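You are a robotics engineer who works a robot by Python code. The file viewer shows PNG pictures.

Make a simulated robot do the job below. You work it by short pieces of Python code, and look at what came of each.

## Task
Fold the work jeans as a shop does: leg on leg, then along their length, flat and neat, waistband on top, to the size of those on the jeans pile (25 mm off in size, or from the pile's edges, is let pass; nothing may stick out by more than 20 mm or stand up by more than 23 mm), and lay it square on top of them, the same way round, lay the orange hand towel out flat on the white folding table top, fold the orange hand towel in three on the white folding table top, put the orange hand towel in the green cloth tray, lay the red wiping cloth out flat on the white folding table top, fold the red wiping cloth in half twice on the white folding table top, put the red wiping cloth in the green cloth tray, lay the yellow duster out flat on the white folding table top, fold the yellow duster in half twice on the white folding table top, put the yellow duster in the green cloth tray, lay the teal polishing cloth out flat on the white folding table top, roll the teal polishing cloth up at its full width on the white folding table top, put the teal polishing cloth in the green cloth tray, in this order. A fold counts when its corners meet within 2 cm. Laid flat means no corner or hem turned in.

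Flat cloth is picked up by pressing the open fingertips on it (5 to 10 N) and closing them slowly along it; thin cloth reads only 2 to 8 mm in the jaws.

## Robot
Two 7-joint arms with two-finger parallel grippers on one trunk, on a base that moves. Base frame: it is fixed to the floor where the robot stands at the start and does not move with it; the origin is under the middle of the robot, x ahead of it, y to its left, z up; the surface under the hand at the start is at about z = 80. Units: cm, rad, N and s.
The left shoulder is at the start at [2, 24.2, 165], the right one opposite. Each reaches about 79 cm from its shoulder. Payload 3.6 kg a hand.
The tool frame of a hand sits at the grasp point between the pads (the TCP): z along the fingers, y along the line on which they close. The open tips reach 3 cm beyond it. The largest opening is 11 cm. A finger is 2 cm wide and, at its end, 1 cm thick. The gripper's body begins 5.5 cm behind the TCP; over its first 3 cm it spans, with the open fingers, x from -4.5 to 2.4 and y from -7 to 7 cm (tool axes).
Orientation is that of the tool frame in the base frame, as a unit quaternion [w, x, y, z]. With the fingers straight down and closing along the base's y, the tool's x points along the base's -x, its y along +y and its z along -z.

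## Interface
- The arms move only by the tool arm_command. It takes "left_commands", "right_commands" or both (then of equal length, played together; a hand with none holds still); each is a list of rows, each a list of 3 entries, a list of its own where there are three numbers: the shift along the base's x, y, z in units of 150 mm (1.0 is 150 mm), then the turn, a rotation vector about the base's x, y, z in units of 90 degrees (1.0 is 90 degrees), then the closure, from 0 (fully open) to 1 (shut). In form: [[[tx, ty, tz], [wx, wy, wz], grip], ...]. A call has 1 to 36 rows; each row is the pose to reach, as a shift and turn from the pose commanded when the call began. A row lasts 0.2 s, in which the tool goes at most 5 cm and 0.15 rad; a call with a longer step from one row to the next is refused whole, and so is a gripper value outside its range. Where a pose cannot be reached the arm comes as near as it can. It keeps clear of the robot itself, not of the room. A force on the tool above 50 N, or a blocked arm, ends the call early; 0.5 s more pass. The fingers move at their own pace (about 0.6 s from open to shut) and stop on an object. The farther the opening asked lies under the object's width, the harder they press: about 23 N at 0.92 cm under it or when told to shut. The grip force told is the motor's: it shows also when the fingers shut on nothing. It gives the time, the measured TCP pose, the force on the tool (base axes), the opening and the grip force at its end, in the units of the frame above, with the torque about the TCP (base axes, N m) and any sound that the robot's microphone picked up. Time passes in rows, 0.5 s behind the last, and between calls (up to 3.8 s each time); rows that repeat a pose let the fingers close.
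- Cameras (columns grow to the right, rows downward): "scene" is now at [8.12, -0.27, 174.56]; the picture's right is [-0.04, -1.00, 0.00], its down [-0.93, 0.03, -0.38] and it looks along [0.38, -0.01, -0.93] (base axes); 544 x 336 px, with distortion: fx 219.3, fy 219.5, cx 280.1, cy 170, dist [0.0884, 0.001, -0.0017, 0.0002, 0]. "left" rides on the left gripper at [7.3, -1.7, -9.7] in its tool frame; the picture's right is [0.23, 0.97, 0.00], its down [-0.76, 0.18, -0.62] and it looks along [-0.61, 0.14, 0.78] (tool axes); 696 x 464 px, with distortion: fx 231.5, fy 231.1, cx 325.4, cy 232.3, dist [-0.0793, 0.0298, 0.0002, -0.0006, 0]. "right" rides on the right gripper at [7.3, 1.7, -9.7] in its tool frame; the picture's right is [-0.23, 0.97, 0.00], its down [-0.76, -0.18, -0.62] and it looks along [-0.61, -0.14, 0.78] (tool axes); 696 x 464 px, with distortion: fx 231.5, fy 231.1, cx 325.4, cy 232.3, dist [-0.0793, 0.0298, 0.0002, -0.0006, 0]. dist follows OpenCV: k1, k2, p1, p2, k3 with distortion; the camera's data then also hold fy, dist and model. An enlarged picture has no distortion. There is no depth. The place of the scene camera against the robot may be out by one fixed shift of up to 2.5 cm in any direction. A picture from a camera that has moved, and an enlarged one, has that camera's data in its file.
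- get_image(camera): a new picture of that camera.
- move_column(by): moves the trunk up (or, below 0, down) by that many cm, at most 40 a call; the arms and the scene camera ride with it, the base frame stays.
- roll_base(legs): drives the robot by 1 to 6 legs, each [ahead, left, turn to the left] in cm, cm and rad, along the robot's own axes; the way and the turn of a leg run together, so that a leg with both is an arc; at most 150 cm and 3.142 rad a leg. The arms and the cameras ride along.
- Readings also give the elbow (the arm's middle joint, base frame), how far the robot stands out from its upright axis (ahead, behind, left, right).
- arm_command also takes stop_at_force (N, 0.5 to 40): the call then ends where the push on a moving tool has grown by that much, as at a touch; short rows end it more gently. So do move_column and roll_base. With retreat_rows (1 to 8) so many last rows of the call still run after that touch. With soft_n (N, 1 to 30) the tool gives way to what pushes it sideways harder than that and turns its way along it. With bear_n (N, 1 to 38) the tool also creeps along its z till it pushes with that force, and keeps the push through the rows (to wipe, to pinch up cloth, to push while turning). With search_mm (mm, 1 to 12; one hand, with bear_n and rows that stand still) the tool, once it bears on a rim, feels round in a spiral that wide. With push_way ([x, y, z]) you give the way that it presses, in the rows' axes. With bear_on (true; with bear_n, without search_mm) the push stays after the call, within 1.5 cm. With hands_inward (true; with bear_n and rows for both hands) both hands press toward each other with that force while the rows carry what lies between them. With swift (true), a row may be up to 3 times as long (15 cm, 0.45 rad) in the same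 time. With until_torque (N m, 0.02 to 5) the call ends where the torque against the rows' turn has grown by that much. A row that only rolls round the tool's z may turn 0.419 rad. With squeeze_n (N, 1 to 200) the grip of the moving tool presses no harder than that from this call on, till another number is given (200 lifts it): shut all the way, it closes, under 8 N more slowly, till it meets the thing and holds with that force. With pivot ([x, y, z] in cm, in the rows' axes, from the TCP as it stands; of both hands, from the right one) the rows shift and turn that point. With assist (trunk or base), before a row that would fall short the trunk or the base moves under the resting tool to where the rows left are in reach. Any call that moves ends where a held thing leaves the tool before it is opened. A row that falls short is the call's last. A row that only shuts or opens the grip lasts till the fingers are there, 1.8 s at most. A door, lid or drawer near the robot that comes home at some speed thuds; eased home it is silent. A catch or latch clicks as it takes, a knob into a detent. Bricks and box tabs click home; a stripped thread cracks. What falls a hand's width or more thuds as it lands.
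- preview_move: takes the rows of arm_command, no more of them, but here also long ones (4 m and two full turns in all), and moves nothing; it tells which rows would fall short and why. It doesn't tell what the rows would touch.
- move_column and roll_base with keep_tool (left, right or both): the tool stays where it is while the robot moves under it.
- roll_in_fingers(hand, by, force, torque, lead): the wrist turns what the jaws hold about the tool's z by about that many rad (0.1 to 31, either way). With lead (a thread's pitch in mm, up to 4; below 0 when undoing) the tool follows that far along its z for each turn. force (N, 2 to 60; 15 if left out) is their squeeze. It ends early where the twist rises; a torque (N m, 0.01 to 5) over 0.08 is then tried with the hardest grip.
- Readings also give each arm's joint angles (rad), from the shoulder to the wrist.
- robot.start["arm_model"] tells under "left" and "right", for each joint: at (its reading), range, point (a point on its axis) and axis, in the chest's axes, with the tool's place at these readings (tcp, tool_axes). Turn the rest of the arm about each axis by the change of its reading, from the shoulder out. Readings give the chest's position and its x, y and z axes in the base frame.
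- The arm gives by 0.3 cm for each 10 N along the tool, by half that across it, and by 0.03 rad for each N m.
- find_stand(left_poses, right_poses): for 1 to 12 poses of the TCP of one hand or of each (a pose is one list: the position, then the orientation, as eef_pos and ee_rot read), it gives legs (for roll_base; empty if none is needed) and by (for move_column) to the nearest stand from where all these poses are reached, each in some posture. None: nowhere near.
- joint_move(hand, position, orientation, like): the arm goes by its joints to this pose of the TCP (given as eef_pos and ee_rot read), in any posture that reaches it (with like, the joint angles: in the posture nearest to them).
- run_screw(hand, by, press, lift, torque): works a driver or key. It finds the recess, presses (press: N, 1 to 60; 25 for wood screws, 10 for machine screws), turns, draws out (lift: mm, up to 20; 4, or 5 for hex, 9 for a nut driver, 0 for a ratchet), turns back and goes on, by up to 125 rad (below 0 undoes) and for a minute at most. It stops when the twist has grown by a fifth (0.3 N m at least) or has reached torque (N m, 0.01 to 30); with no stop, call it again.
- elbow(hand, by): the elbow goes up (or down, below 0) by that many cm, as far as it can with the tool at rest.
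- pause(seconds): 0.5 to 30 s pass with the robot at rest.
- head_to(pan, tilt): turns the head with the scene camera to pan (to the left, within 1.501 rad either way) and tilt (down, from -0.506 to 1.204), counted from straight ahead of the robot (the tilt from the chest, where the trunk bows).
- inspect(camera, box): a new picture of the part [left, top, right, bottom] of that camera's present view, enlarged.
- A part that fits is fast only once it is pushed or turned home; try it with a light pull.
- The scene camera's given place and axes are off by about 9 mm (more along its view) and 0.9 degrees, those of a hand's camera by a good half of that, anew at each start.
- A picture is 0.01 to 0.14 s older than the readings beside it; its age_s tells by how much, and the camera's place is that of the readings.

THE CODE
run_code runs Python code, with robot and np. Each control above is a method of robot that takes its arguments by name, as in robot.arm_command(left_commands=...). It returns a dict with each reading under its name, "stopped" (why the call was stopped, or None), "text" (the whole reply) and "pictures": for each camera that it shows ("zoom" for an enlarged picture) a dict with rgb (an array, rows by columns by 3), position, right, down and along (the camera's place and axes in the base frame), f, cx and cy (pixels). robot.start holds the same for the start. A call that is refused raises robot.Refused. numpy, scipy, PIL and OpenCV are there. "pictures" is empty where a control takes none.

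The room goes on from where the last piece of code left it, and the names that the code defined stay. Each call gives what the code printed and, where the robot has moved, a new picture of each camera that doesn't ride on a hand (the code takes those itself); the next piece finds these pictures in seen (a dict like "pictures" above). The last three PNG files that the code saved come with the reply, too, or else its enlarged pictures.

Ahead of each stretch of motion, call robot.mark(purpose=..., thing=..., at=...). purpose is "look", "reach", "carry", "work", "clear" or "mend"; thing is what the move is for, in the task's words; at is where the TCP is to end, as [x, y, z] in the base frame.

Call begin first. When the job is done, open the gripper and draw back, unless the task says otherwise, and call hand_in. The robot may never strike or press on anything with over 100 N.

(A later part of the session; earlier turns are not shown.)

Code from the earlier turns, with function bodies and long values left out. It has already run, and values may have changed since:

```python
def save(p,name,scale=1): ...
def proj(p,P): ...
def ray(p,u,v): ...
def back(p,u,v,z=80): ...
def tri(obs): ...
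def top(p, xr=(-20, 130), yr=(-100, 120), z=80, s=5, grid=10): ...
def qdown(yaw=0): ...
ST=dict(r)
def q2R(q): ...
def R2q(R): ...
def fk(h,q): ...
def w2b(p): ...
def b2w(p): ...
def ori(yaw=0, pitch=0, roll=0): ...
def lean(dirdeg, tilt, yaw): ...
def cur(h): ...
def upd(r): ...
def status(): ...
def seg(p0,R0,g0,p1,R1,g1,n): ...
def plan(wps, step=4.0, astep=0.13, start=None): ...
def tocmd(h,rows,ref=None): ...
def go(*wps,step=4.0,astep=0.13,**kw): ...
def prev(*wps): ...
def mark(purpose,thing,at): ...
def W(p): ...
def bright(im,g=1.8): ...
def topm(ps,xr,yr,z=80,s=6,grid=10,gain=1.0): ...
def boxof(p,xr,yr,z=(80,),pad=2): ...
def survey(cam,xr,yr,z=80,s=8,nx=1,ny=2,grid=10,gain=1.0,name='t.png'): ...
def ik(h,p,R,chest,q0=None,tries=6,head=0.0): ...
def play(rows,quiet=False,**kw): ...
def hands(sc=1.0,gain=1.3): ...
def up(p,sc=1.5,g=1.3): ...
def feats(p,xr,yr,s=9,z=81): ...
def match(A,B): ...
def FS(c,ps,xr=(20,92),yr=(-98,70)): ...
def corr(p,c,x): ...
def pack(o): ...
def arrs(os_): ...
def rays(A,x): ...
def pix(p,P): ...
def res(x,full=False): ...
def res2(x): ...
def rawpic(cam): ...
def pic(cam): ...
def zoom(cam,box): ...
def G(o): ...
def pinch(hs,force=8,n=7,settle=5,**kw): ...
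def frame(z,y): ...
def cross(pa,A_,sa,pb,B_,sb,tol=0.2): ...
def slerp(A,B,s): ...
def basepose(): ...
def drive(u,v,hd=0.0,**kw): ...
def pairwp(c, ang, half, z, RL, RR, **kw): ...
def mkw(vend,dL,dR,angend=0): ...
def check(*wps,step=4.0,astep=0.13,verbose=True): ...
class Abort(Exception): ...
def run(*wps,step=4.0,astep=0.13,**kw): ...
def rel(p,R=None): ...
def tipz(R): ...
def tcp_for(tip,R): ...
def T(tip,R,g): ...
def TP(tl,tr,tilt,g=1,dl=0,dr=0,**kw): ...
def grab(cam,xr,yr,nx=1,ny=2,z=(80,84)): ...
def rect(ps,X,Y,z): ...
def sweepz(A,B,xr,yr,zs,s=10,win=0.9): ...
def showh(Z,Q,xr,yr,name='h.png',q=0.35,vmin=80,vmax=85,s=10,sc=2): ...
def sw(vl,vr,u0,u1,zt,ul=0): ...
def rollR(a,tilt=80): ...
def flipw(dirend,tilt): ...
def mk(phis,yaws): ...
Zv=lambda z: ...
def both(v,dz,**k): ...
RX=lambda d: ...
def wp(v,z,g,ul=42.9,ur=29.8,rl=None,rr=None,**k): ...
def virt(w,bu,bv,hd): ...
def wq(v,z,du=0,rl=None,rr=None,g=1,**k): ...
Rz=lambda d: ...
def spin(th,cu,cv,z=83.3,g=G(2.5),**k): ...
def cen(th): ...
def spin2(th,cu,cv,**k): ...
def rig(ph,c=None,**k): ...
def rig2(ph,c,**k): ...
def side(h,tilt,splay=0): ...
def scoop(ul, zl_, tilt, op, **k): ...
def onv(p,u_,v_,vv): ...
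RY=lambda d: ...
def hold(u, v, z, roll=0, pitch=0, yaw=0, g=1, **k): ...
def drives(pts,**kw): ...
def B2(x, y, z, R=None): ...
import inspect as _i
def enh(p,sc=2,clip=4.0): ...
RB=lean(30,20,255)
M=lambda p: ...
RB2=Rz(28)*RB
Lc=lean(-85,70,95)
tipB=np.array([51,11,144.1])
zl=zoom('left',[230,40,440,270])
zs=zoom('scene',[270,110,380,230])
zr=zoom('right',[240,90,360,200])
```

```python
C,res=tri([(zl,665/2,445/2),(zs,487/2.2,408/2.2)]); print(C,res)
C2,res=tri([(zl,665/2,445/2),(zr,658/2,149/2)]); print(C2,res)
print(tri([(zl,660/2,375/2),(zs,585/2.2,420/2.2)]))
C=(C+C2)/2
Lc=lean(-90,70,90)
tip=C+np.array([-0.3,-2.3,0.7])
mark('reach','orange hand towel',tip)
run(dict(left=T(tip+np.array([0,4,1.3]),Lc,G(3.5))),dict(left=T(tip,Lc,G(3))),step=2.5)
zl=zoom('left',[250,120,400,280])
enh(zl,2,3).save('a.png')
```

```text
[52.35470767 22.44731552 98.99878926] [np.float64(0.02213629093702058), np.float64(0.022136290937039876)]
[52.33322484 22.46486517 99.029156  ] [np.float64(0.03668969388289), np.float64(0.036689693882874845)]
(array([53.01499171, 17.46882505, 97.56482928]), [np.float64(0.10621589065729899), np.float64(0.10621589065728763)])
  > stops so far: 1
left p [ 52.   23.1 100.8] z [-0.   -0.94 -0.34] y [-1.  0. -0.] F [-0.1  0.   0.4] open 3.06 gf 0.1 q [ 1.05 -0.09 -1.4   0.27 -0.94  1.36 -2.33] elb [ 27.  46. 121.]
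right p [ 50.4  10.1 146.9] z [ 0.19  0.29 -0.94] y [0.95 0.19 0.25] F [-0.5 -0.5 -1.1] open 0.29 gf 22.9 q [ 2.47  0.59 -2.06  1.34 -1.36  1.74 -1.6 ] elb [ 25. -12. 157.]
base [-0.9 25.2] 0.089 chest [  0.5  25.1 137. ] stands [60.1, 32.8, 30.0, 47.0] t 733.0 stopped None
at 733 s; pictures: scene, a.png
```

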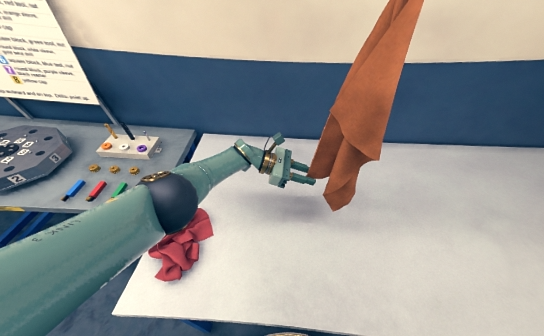

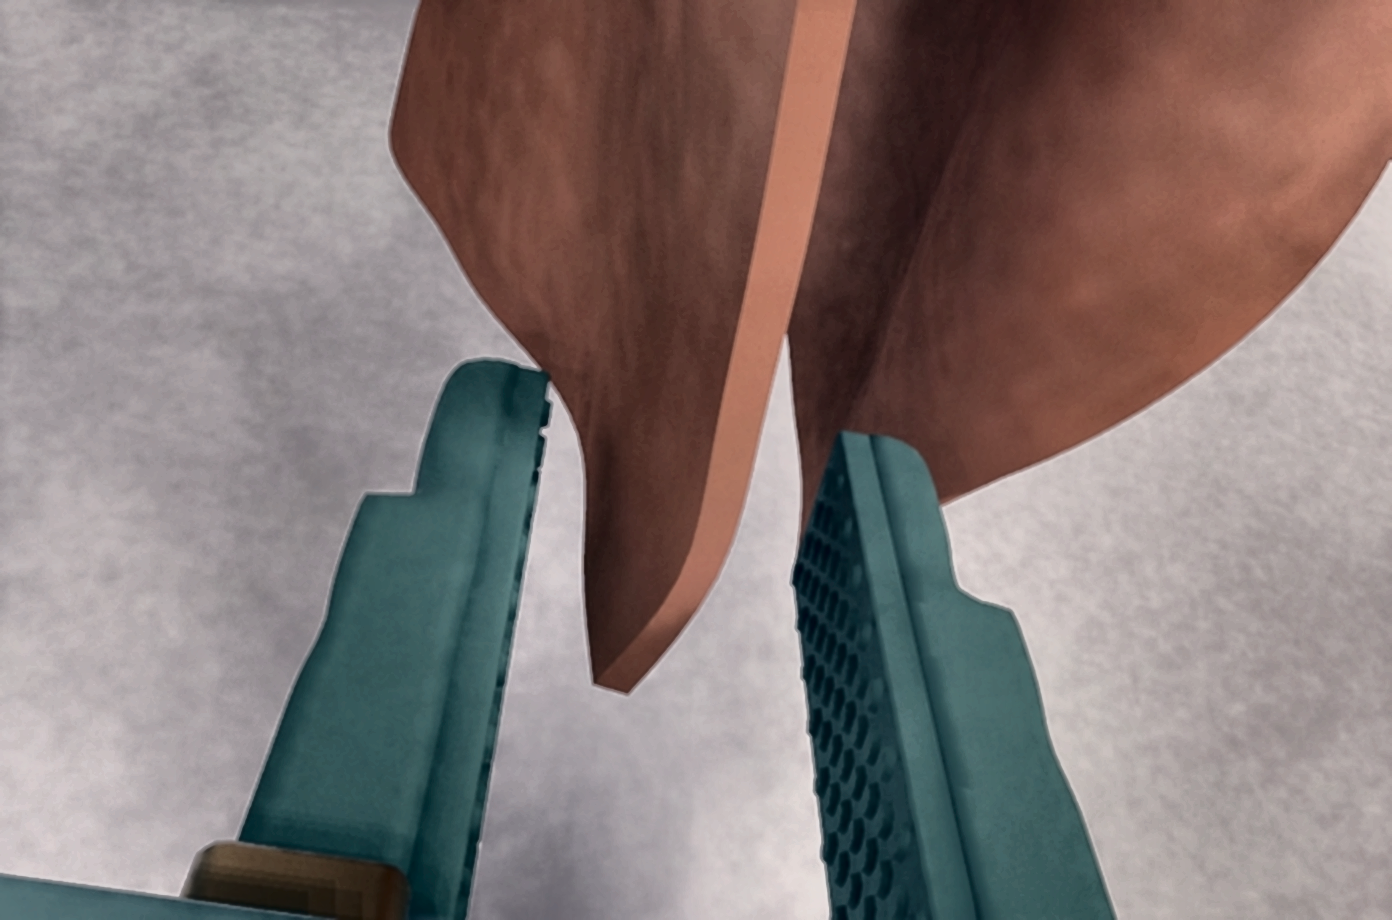

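```python
go(dict(left=(cur('left')[0],Lc,1.0),n=1))
def tipof(h):
    p,R=cur(h); return p+3*R.as_matrix()[:,2]
tl,tr=tipof('left'),tipof('right')
LF=lean(0,20,92); RF=lean(60,25,200)
mid0=(tl+tr)/2; mid1=np.array([56,15,116.])
d0=tr-tl; a0=np.arctan2(d0[2],-d0[1])
wps=[]
for t in (0.2,0.4,0.6,0.8,1.0):
    a=a0*(1-t); L=44.5
    m=mid0*(1-t)+mid1*t; d=np.array([0,-np.cos(a),np.sin(a)])*L/2
    wps.append(dict(left=T(m-d,slerp(Lc,LF,t),1.0),right=T(m+d,slerp(RB2,RF,t),1.0)))
mark('work','orange hand towel',wps[-1]['left'][0])
if ST and True: run(*wps,step=3.0)
ps=zoom('scene',[170,60,470,260]); up(ps,2.4,1.2).save('a.png'); hands()
```

```text
> stops so far: 1
left p [ 51.8  22.9 100.7] z [-0.   -0.94 -0.34] y [-1.  0.  0.] F [0.4 0.1 0.1] open 0.31 gf 22.9 q [ 1.06 -0.14 -1.42  0.17 -0.94  1.41 -2.37] elb [ 27.  44. 122.]
right p [ 50.4  10.  146.9] z [ 0.19  0.29 -0.94] y [0.95 0.19 0.25] F [-0.4 -0.2 -0.4] open 0.29 gf 22.9 q [ 2.47  0.58 -2.06  1.33 -1.36  1.74 -1.6 ] elb [ 25. -12. 157.]
base [-0.9 25.2] 0.089 chest [  0.4  25.1 137. ] stands [60.2, 32.8, 30.2, 47.0] t 735.5 stopped None
  > stops so far: 1
left p [ 55.1  37.4 118.8] z [ 0.34 -0.   -0.94] y [-0.94 -0.04 -0.34] F [-0.2 -0.2 -0.1] open 0.34 gf 23.7 q [ 1.96  0.24 -2.13  1.39 -1.75  1.17 -0.83] elb [ 29.  57. 146.]
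right p [ 55.4  -8.4 118.7] z [ 0.22  0.36 -0.91] y [ 0.37 -0.89 -0.27] F [ 0.2  0.5 -0.3] open 0.29 gf 23.4 q [ 1.97  1.04 -2.15  1.4  -1.35  1.2  -0.43] elb [ 24. -23. 142.]
base [-0.9 25.2] 0.089 chest [  0.5  25.1 136.8] stands [60.4, 32.8, 36.7, 56.8] t 739.4 stopped None
at 741 s; pictures: scene, a.png, hands.png
```

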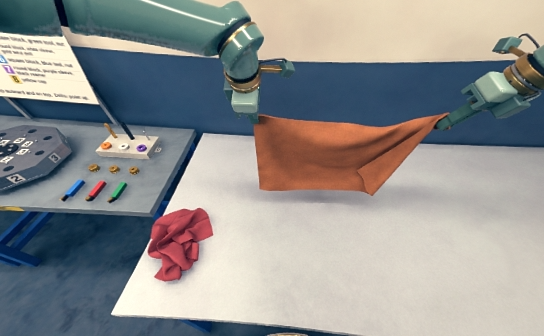

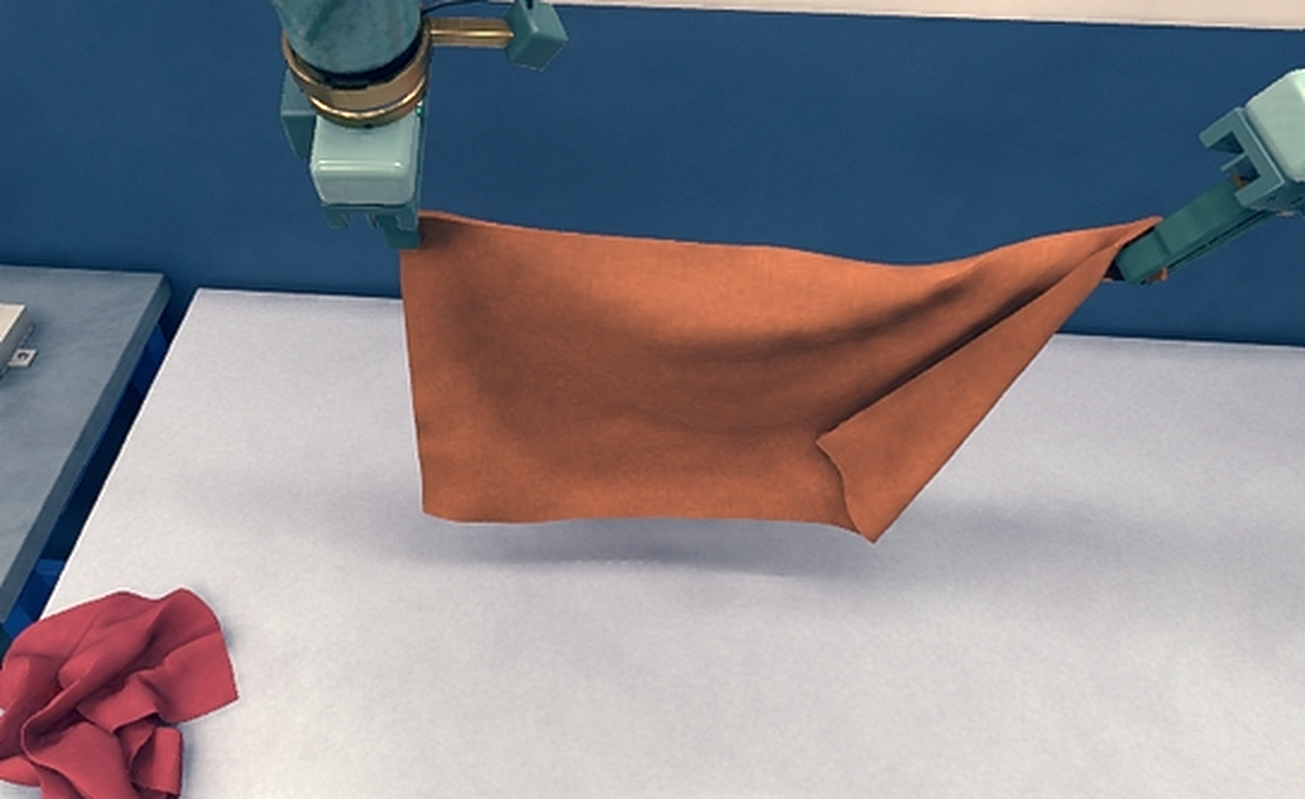

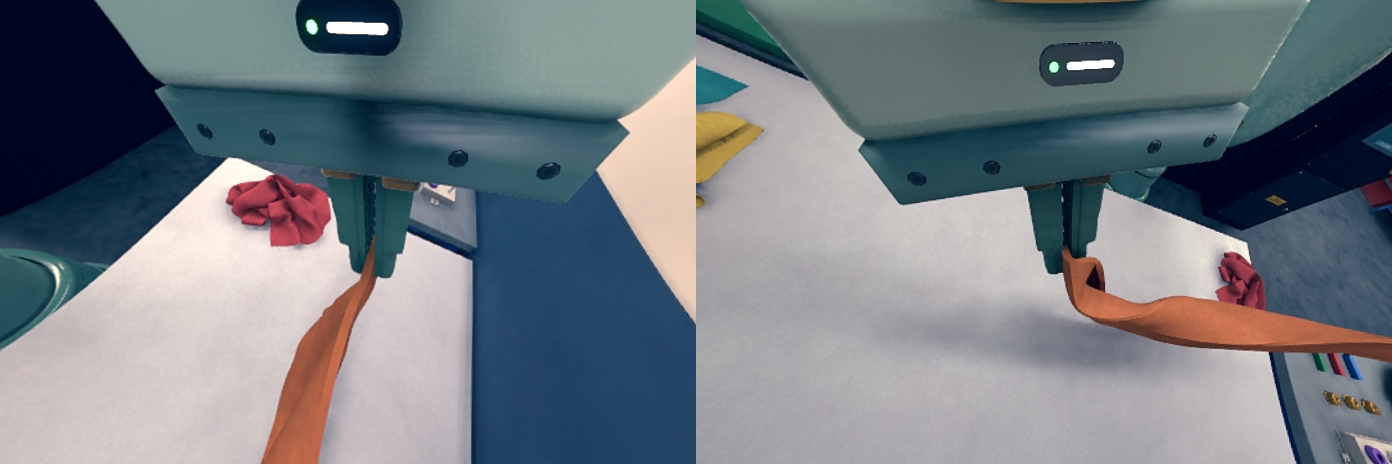

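```python
zr=zoom('right',[230,120,370,260]); zs=zoom('scene',[385,95,465,155])
enh(zr,2,2.5).save('a.png'); enh(zs,2.3,2.5).save('b.png')
print(np.round(zr['right'],2),np.round(zr['down'],2))
```

```text
[ 0.16 -0.93 -0.34] [-0.89 -0.28  0.37]
at 741 s; pictures: a.png, b.png
```

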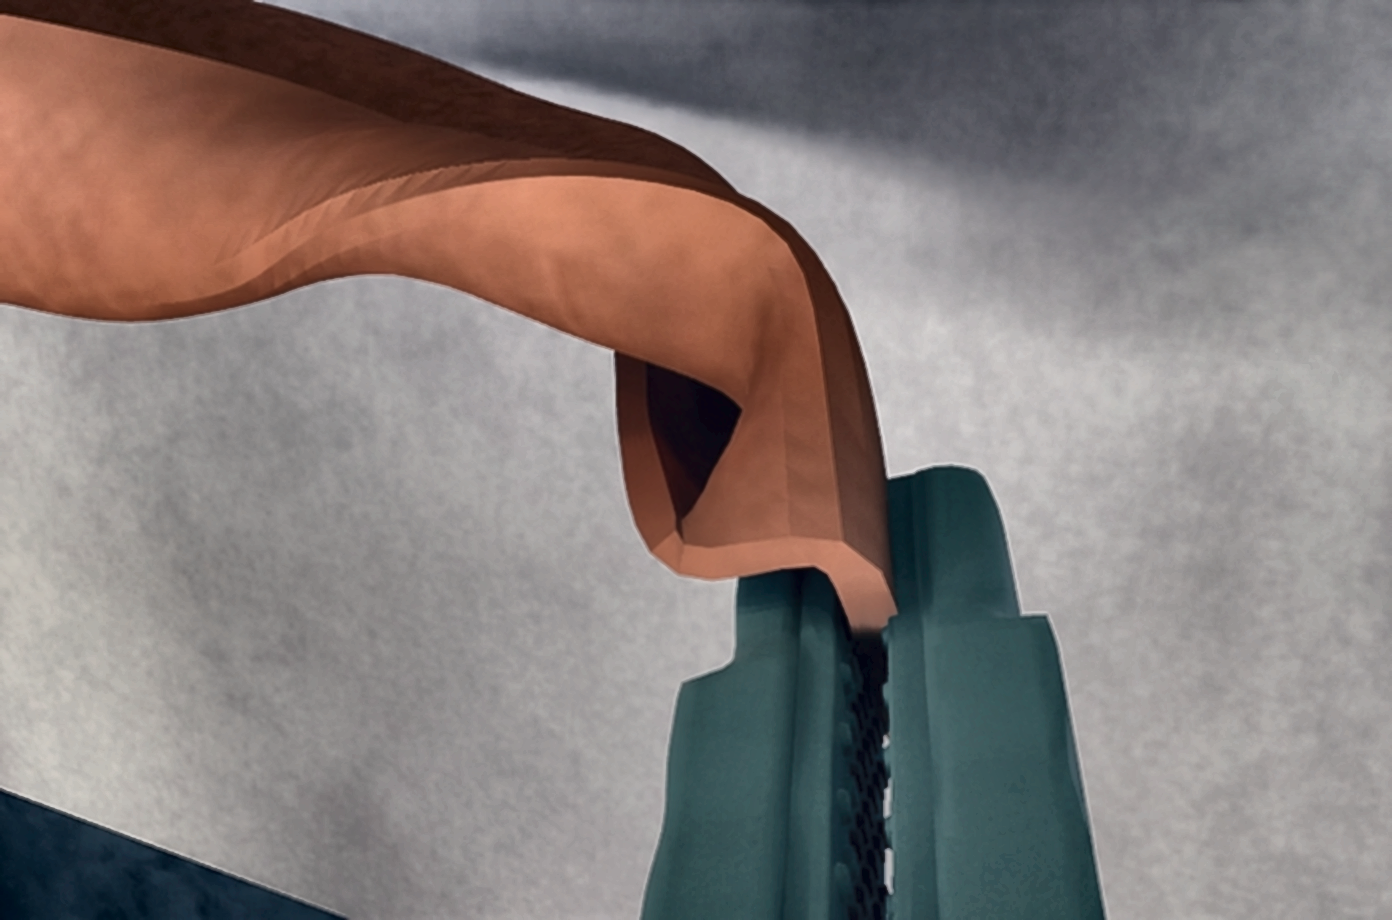

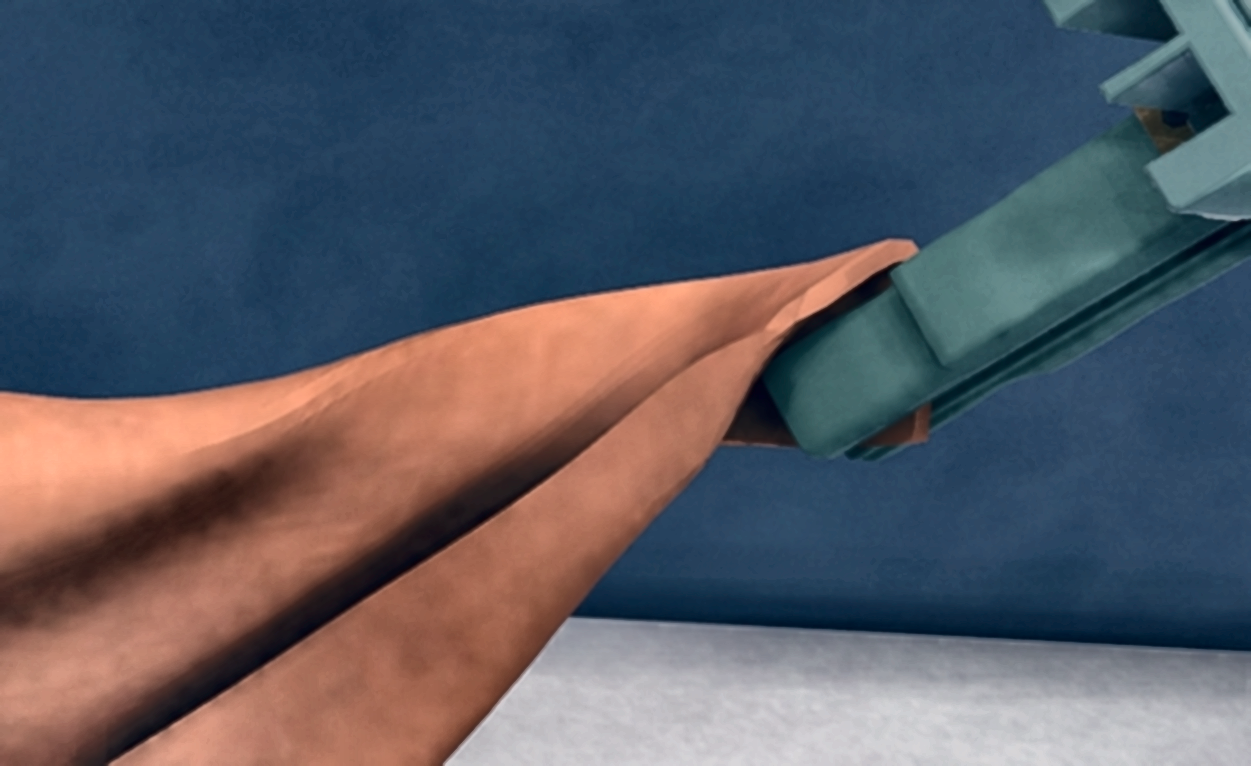

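```python
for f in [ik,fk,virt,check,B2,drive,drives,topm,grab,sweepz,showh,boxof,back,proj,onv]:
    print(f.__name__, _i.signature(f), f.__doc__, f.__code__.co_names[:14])
am=robot.start['arm_model']['right']
print([j['range'] for j in am['joints']] if 'joints' in am else am)
for yaw in (320,335,350):
  for u in (30,34,38):
    print(yaw,u,check(dict(right=T(np.array([48,-8.5,116]),lean(50,25,270),1.0)),dict(right=T(np.array([u,-9,114]),lean(45,20,yaw),1.0))))
```

```text
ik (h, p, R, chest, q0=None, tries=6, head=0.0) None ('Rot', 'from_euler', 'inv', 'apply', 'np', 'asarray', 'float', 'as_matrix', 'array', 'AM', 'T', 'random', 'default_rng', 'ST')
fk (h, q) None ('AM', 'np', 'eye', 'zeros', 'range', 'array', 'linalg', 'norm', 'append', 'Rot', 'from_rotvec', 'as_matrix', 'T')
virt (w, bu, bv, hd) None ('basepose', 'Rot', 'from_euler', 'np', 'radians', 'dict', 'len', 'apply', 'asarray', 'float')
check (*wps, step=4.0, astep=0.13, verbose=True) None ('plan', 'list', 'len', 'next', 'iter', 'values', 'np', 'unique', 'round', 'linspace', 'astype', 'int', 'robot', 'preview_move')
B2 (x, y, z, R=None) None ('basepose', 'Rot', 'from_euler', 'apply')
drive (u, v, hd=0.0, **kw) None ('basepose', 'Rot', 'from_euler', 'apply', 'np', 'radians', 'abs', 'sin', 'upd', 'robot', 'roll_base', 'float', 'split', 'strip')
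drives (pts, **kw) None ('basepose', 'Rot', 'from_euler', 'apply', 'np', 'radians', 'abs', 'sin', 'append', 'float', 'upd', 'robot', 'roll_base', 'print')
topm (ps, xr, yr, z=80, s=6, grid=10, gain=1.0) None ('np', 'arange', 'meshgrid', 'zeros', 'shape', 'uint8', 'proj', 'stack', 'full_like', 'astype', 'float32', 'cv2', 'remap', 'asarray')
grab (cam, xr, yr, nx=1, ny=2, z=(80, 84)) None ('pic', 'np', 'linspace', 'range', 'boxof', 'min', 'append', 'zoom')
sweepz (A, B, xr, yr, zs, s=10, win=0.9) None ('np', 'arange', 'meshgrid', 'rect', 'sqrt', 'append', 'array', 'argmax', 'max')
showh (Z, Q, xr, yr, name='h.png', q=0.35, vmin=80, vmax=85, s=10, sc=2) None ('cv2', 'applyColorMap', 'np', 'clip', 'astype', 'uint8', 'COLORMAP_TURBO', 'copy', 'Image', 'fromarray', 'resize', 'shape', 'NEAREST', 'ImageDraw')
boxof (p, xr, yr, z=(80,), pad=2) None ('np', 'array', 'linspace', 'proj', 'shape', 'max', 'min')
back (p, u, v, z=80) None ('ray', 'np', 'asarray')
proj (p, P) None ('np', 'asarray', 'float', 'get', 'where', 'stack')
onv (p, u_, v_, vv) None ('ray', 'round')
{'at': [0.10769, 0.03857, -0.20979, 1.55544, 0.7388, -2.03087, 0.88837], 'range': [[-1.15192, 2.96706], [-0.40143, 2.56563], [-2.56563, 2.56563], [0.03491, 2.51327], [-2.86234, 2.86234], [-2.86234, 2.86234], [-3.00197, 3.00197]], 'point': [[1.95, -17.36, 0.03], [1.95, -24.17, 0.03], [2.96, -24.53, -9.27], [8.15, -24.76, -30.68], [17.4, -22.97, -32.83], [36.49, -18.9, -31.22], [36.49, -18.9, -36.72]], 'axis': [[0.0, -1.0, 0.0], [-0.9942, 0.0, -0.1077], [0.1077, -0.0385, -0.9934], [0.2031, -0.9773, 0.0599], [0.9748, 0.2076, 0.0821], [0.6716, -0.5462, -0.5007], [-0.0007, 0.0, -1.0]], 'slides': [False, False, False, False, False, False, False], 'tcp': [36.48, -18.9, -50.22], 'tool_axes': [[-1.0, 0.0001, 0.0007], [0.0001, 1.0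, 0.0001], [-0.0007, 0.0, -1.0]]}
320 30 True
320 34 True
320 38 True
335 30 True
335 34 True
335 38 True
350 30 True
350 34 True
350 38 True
at 741 s; pictures: scene
```

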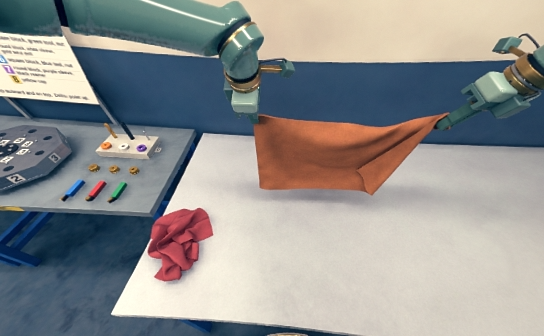

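```python
RG=lean(50,22,345); LG=lean(0,5,92)
w1=dict(right=T(np.array([45,-8,115]),lean(60,25,272),1.0),left=T(np.array([45,37.3,115]),slerp(LF,LG,0.5),1.0))
w2=dict(right=T(np.array([29,-9.2,113]),RG,1.0),left=T(np.array([29,37.5,113]),LG,1.0))
RH=lean(15,35,350); LH=lean(0,8,92)
w3=dict(right=T(np.array([43,-9.2,96]),slerp(RG,RH,0.6),1.0),left=T(np.array([43,37.5,96]),LG,1.0))
w4=dict(right=T(np.array([57,-9.2,81.5]),RH,1.0),left=T(np.array([57,37.5,81.5]),LH,1.0))
print(check(w1,w2,w3,w4))
mark('work','orange hand towel',w2['right'][0])
run(w1,w2,step=3.0)
ps=pic('scene'); up(ps,2.4,1.2).save('a.png'); hands()
```

```text
PREVIEW(32 rows): left hand would fall short: row 31, 32 (row 31: the arm is stretched; short by 1.2 cm and 0.0 rad; the last pose is in reach with the trunk moved by -15.0 cm; with assist the robot looks for a place from which the rows are in reach)
False
  > stops so far: 1
left p [ 29.   37.2 116.2] z [ 0.09  0.   -1.  ] y [-1.   -0.04 -0.09] F [ 0.1 -1.  -0.3] open 0.34 gf 22.2 q [ 2.11  0.42 -2.14  2.31 -1.87  1.21 -0.18] elb [ 26.  62. 150.]
right p [ 28.3  -9.9 115.8] z [ 0.24  0.29 -0.93] y [0.22 0.91 0.34] F [-0.3  0.8  0. ] open 0.31 gf 22.7 q [ 1.96  1.98 -1.99  2.47 -2.05  1.49 -2.72] elb [ -2. -29. 133.]
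base [-0.9 25.2] 0.089 chest [  0.5  25.2 137. ] stands [36.7, 32.8, 41.8, 60.9] t 745.8 stopped None
at 747 s; pictures: scene, a.png, hands.png
```

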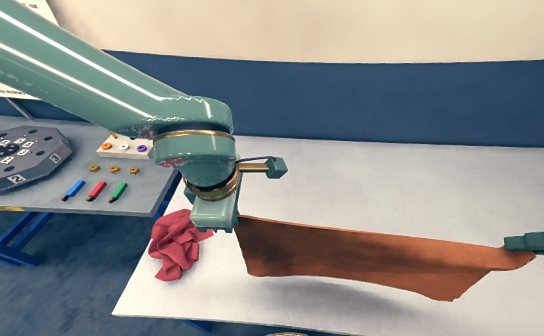

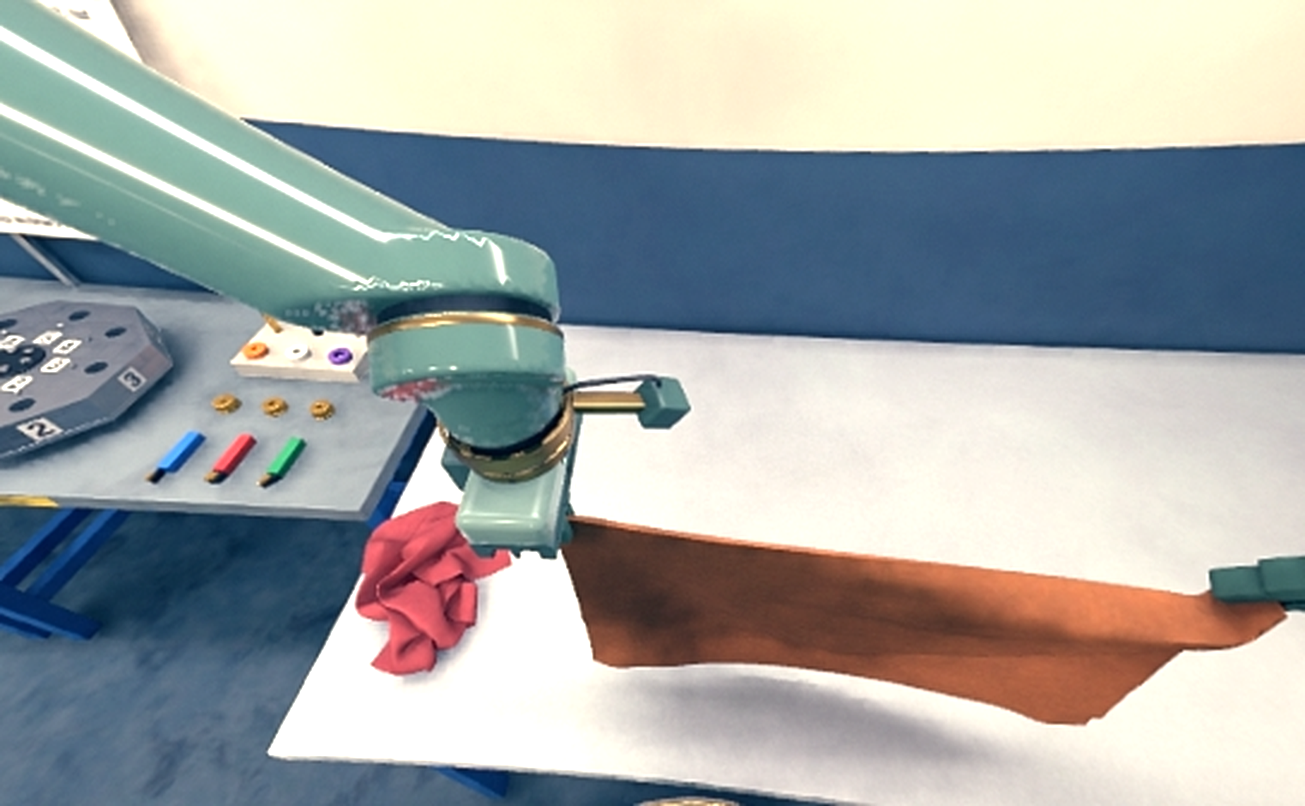

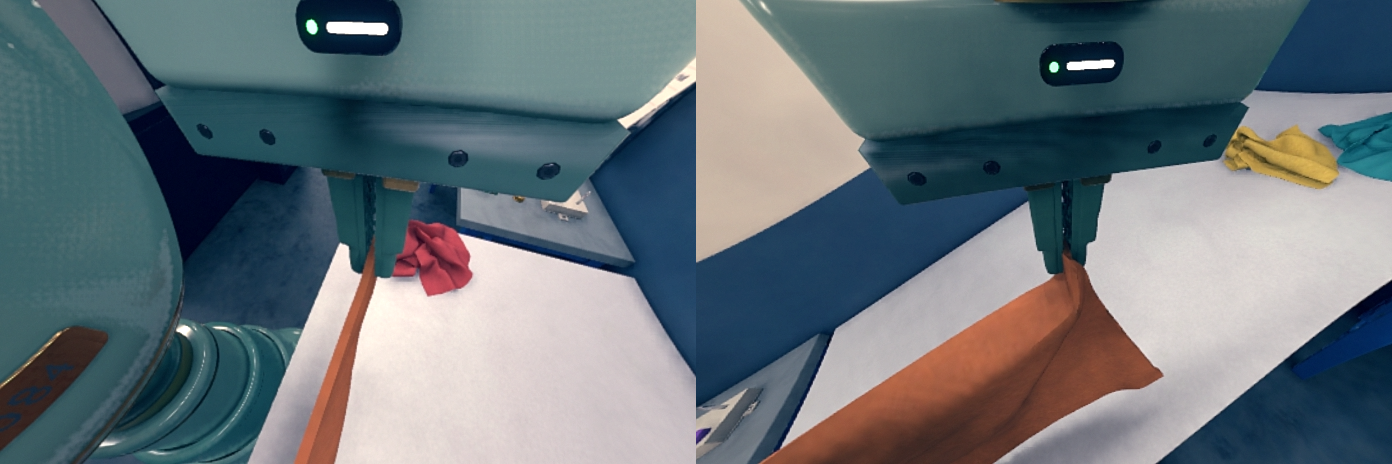

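```python
upd(robot.move_column(by=-4))
def W(u,z,t,dv=0): return dict(right=T(np.array([u,-9.2-dv,z]),slerp(RG,RH,t),1.0),left=T(np.array([u,37.5+dv,z]),slerp(LG,LH,t),1.0))
LH=lean(0,12,92)
wps=[W(33,106.5,0.1),W(44,95.5,0.5),W(54,85,0.9),W(57,81.6,1.0)]
mark('work','orange hand towel',wps[-1]['left'][0])
run(*wps,step=2.5)
ps=pic('scene'); up(ps,2.4,1.2).save('a.png'); hands()
```

```text
PREVIEW(17 rows): left hand would fall short: row 17 (row 17: the arm is stretched; short by 0.3 cm and 0.0 rad; the last pose is in reach with the trunk moved by -10.0 cm; with assist the robot looks for a place from which the rows are in reach)
Traceback (most recent call last):
  File "code227", line 6, in <module>
    run(*wps,step=2.5)
    ~~~^^^^^^^^^^^^^^^
  File "code52", line 12, in run
    if not check(*wps,step=step,astep=astep): raise Abort('preview')
                                              ^^^^^^^^^^^^^^^^^^^^^^
Abort: preview
at 752 s; pictures: scene
```

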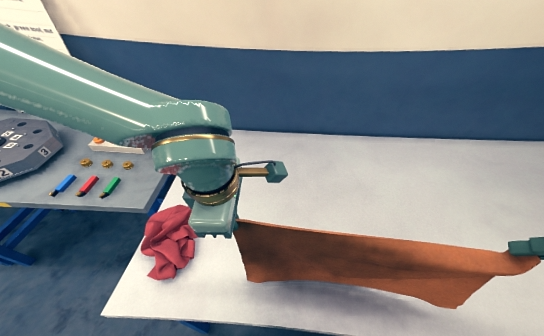

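```python
LH=lean(0,17,92)
wps=[W(33,106.5,0.1),W(44,95.5,0.5),W(54,85,0.9),W(57,81.6,1.0)]
run(*wps,step=2.5)
ps=pic('scene'); up(ps,2.4,1.2).save('a.png'); hands()
```

```text
> stops so far: 1
left p [56.2 37.5 84.7] z [ 0.29 -0.   -0.96] y [-0.96 -0.03 -0.29] F [-1.2 -1.2 -0.2] open 0.34 gf 22.8 q [ 1.17 -0.04 -1.99  0.54 -1.93  0.87 -1.06] elb [ 28.  48. 118.]
right p [55.3 -9.4 84.3] z [ 0.55  0.15 -0.82] y [0.09 0.97 0.24] F [-0.8  1.8  4.5] open 0.34 gf 23.1 q [ 0.73  0.85 -1.24  1.15 -2.28  0.48 -2.55] elb [ 22. -19. 116.]
base [-0.9 25.2] 0.089 chest [  0.7  25.3 133.1] stands [61.8, 32.8, 30.2, 52.8] t 756.8 stopped None
Traceback (most recent call last):
  File "code228", line 4, in <module>
    ps=pic('scene'); up(ps,2.4,1.2).save('a.png'); hands()
  File "code30", line 9, in pic
    def pic(cam): return corr(rawpic(cam),cam,XC)
                              ~~~~~~^^^^^
  File "code30", line 8, in rawpic
    def rawpic(cam): return W(robot.get_image(camera=cam)['pictures'][cam])
                            ~^^^^^^^^^^^^^^^^^^^^^^^^^^^^^^^^^^^^^^^^^^^^^^
TypeError: W() missing 2 required positional arguments: 'z' and 't'
at 757 s; pictures: scene
```

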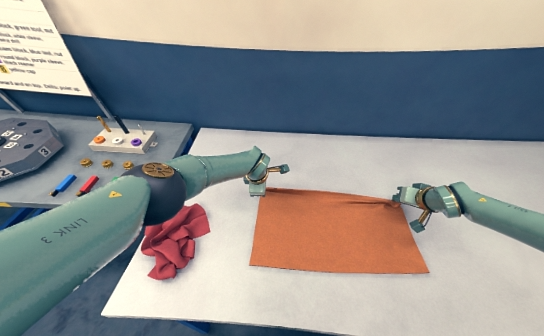

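```python
import types,gc
cands=[o for o in gc.get_objects() if isinstance(o,types.FunctionType) and o.__name__=='W']
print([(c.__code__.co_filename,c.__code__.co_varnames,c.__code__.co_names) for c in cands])
print({k:(type(v).__name__, getattr(v,'shape',v) if k!='rgb' else '') for k,v in zr.items()})
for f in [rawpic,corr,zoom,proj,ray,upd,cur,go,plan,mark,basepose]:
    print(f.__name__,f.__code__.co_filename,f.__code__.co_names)
fn={k:v for k,v in globals().items() if isinstance(v,types.FunctionType)}
used=set()
def names(co):
    s=set(co.co_names)
    for c in co.co_consts:
        if isinstance(c,types.CodeType): s|=names(c)
    return s
for v in fn.values(): used|=names(v.__code__)
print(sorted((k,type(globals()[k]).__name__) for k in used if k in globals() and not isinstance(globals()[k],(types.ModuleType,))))
raw=robot.get_image(camera='left')['pictures']['left']; print({k:(v if k!='rgb' else 0) for k,v in raw.items()})
```

```text
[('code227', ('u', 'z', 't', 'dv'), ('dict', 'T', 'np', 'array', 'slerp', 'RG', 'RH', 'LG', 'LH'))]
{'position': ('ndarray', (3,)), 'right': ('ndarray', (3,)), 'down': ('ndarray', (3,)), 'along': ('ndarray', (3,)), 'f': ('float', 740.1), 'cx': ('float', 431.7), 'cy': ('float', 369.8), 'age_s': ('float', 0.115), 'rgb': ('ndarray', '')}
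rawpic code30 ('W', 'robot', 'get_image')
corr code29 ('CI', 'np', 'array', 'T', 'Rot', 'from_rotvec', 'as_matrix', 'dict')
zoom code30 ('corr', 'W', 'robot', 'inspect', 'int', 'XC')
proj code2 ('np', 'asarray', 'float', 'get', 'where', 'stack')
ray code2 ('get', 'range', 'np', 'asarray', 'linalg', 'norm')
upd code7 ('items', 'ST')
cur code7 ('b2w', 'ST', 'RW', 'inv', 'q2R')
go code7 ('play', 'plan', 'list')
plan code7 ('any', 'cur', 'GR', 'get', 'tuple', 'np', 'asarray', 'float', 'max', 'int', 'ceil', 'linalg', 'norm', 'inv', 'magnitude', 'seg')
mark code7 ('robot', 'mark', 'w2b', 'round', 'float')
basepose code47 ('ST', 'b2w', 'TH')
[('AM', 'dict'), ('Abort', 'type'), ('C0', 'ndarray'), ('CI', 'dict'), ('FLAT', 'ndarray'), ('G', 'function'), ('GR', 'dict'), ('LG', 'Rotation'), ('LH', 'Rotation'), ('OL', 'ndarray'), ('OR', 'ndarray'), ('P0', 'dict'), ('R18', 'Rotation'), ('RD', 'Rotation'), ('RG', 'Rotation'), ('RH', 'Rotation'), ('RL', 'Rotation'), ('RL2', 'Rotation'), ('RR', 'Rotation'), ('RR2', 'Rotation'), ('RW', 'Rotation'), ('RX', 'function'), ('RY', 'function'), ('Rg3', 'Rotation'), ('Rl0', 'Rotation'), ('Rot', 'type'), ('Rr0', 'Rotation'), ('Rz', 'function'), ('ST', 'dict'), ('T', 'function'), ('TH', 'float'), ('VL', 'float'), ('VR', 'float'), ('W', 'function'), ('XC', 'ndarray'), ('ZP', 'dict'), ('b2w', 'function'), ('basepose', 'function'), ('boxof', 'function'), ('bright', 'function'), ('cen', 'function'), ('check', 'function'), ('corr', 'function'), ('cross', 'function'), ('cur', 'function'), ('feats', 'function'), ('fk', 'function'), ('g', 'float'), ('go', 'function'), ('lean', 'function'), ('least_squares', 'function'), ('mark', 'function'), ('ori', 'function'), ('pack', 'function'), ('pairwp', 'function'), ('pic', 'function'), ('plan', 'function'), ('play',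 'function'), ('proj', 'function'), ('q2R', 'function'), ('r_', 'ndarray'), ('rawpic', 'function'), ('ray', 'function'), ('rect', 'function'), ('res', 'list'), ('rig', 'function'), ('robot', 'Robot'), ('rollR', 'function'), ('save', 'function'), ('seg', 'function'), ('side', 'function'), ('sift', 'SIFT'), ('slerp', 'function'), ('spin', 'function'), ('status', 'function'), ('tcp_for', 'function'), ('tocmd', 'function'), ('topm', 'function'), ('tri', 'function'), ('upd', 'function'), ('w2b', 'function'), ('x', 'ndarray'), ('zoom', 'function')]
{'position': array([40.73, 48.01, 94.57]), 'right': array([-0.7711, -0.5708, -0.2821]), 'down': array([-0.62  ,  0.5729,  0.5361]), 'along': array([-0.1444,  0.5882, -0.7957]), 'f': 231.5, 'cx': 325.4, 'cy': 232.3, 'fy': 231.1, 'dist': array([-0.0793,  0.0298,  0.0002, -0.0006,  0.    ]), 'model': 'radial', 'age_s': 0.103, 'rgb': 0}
at 757 s; pictures: none, as the robot has not moved
```

```python
def W(p):
    q=dict(p)
    q['position']=b2w(np.asarray(p['position'],float))
    for k in ('right','down','along'): q[k]=b2w(np.asarray(p[k],float))-b2w(np.zeros(3))
    return q
KEEP={k:globals()[k] for k in ['W','T','G','XC','CI','AM','GR','ST','TH','RW','RX','RY','Rz','Rot']}
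pl=pic('left'); print(pl['position'], proj(pl,tipof('left')))
survey('scene',(20,70),(-20,50),z=80.3,s=16,nx=1,ny=2,grid=10,gain=1.1)
hands()
```

```text
[55.13665144 30.22129083 94.21718393] [321.94536912 201.59277561]
at 757 s; pictures: t.png, hands.png
```

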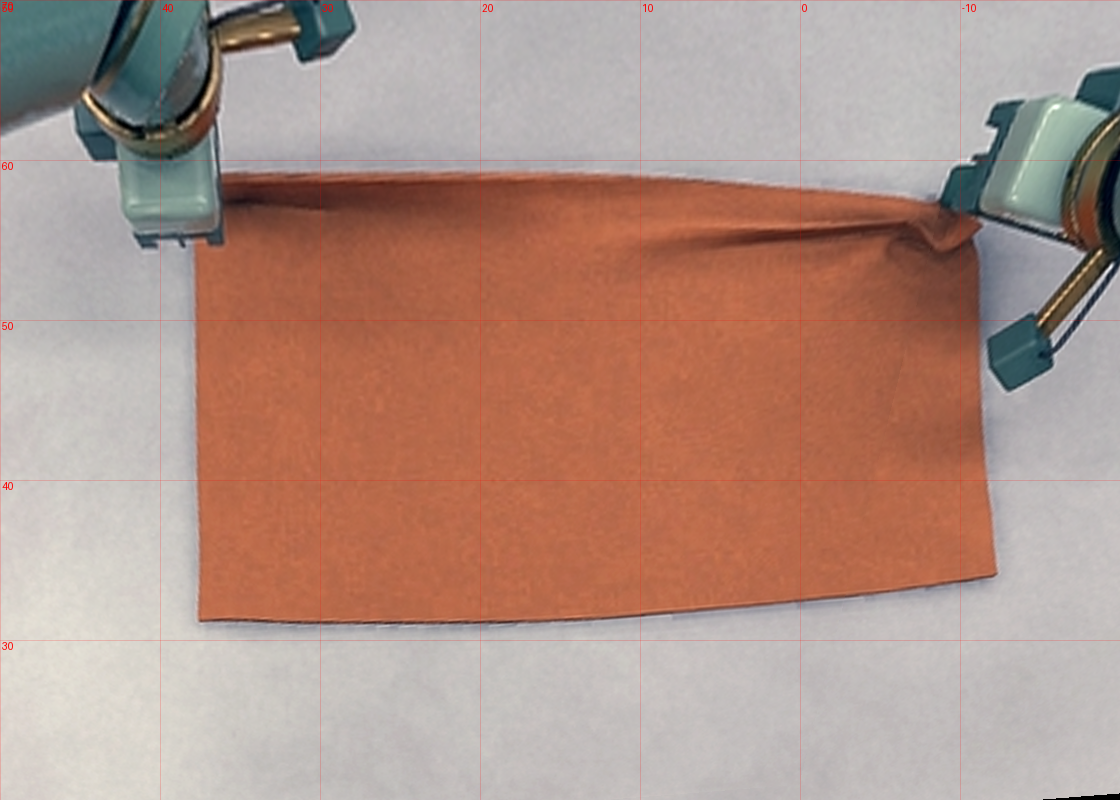

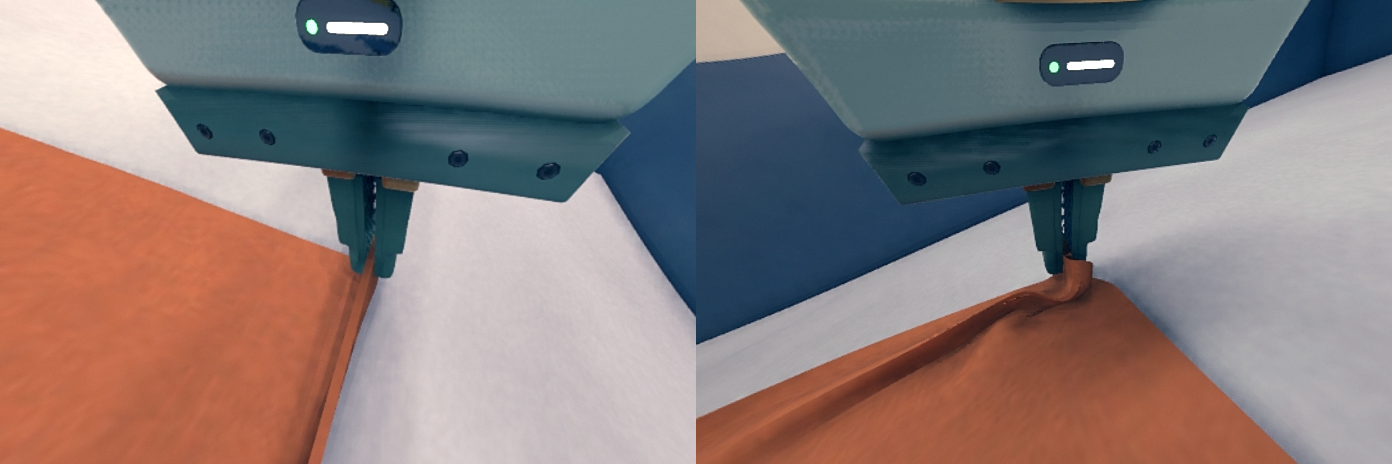

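```python
zr=zoom('right',[250,110,450,240]); pr=pic('scene')
zs=zoom('scene',boxof(pr,(49,63),(-15,8),(80,83)))
enh(zr,2,2.5).save('a.png'); enh(zs,2.3,2.5).save('b.png')
```

```text
at 757 s; pictures: a.png, b.png
```

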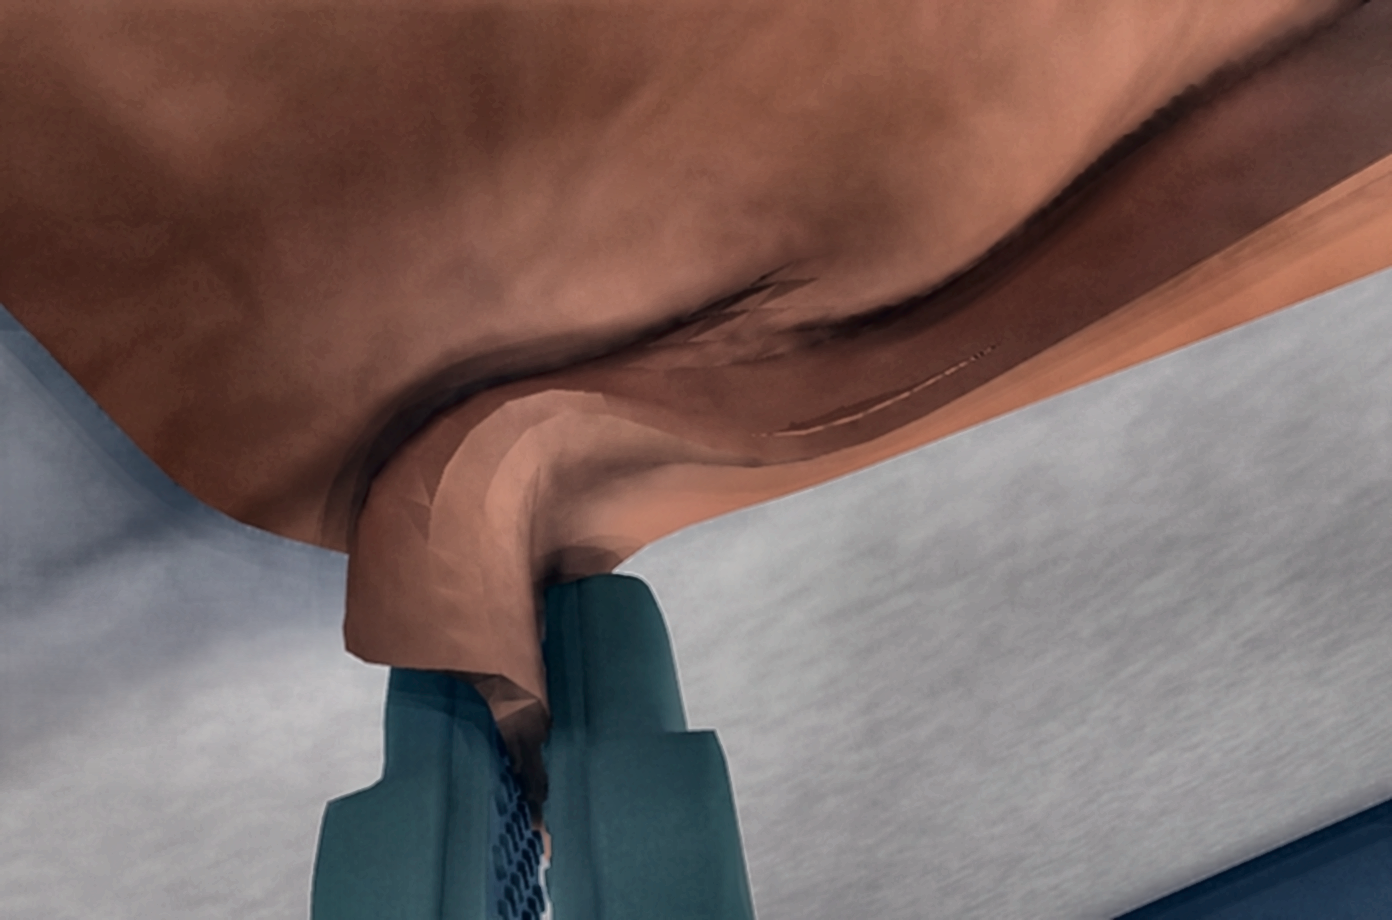

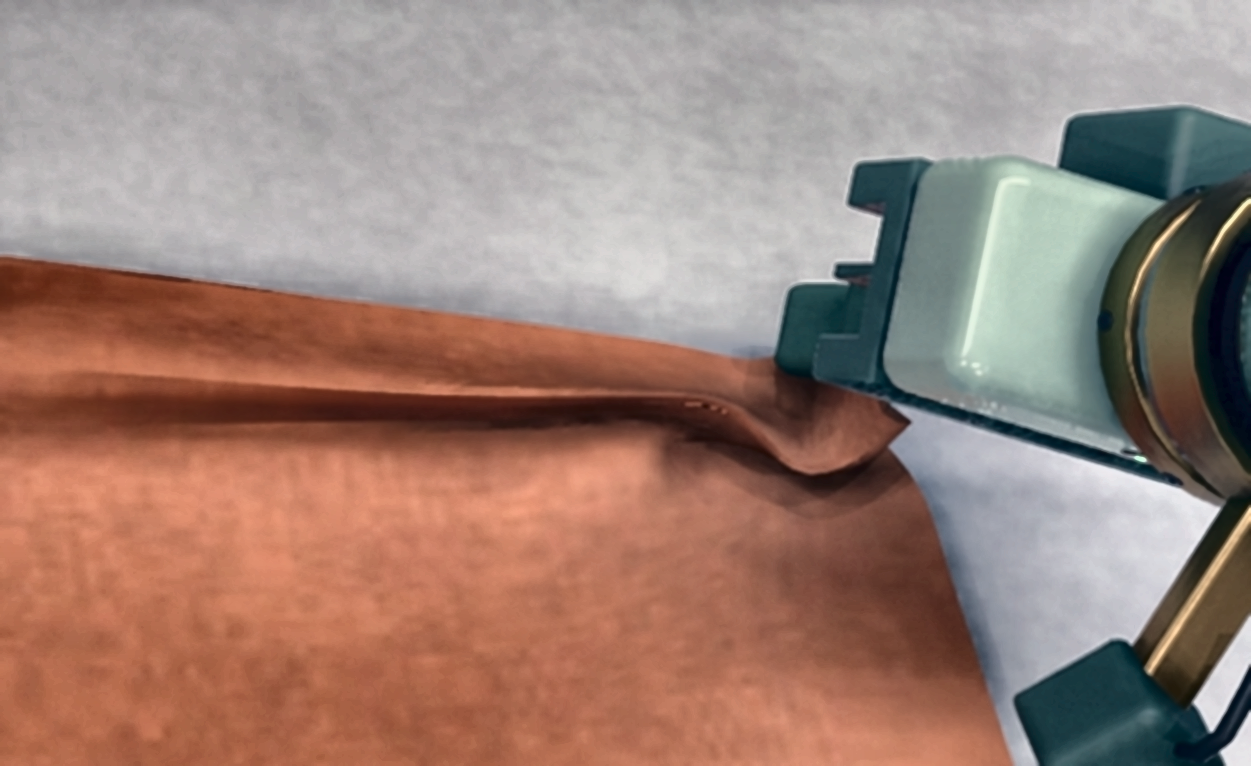

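```python
RI=lean(15,40,350); LI=lean(0,24,92)
w1=dict(right=T(np.array([59,-9.4,82.6]),RI,1.0),left=T(np.array([58,37.5,81.6]),LI,1.0))
w2=dict(right=T(np.array([62.3,-9.4,81.8]),RI,1.0),left=T(np.array([58.6,37.5,81.4]),LI,1.0))
if not check(w1,w2):
    upd(robot.move_column(by=-8,keep_tool='both'))
run(w1,w2,step=1.5)
survey('scene',(20,70),(-20,50),z=80.3,s=16,nx=1,ny=2,grid=10,gain=1.1)
zr=zoom('right',[250,110,450,240]);enh(zr,2,2.5).save('a.png')
```

```text
> stops so far: 1
left p [57.2 37.6 84. ] z [ 0.41 -0.   -0.91] y [-0.91 -0.03 -0.41] F [-0.9 -3.1  2.9] open 0.34 gf 22.9 q [ 1.15 -0.04 -2.02  0.56 -2.04  0.73 -0.87] elb [ 28.  48. 118.]
right p [60.3 -9.9 84. ] z [ 0.62  0.17 -0.76] y [0.07 0.96 0.28] F [-2.9  3.4  7. ] open 0.35 gf 23.4 q [ 0.81  0.71 -1.27  0.83 -1.81  0.34 -2.97] elb [ 25. -15. 115.]
base [-0.9 25.2] 0.089 chest [  0.7  25.2 133.1] stands [62.0, 32.8, 30.3, 49.6] t 758.3 stopped None
at 758 s; pictures: scene, t.png, a.png
```

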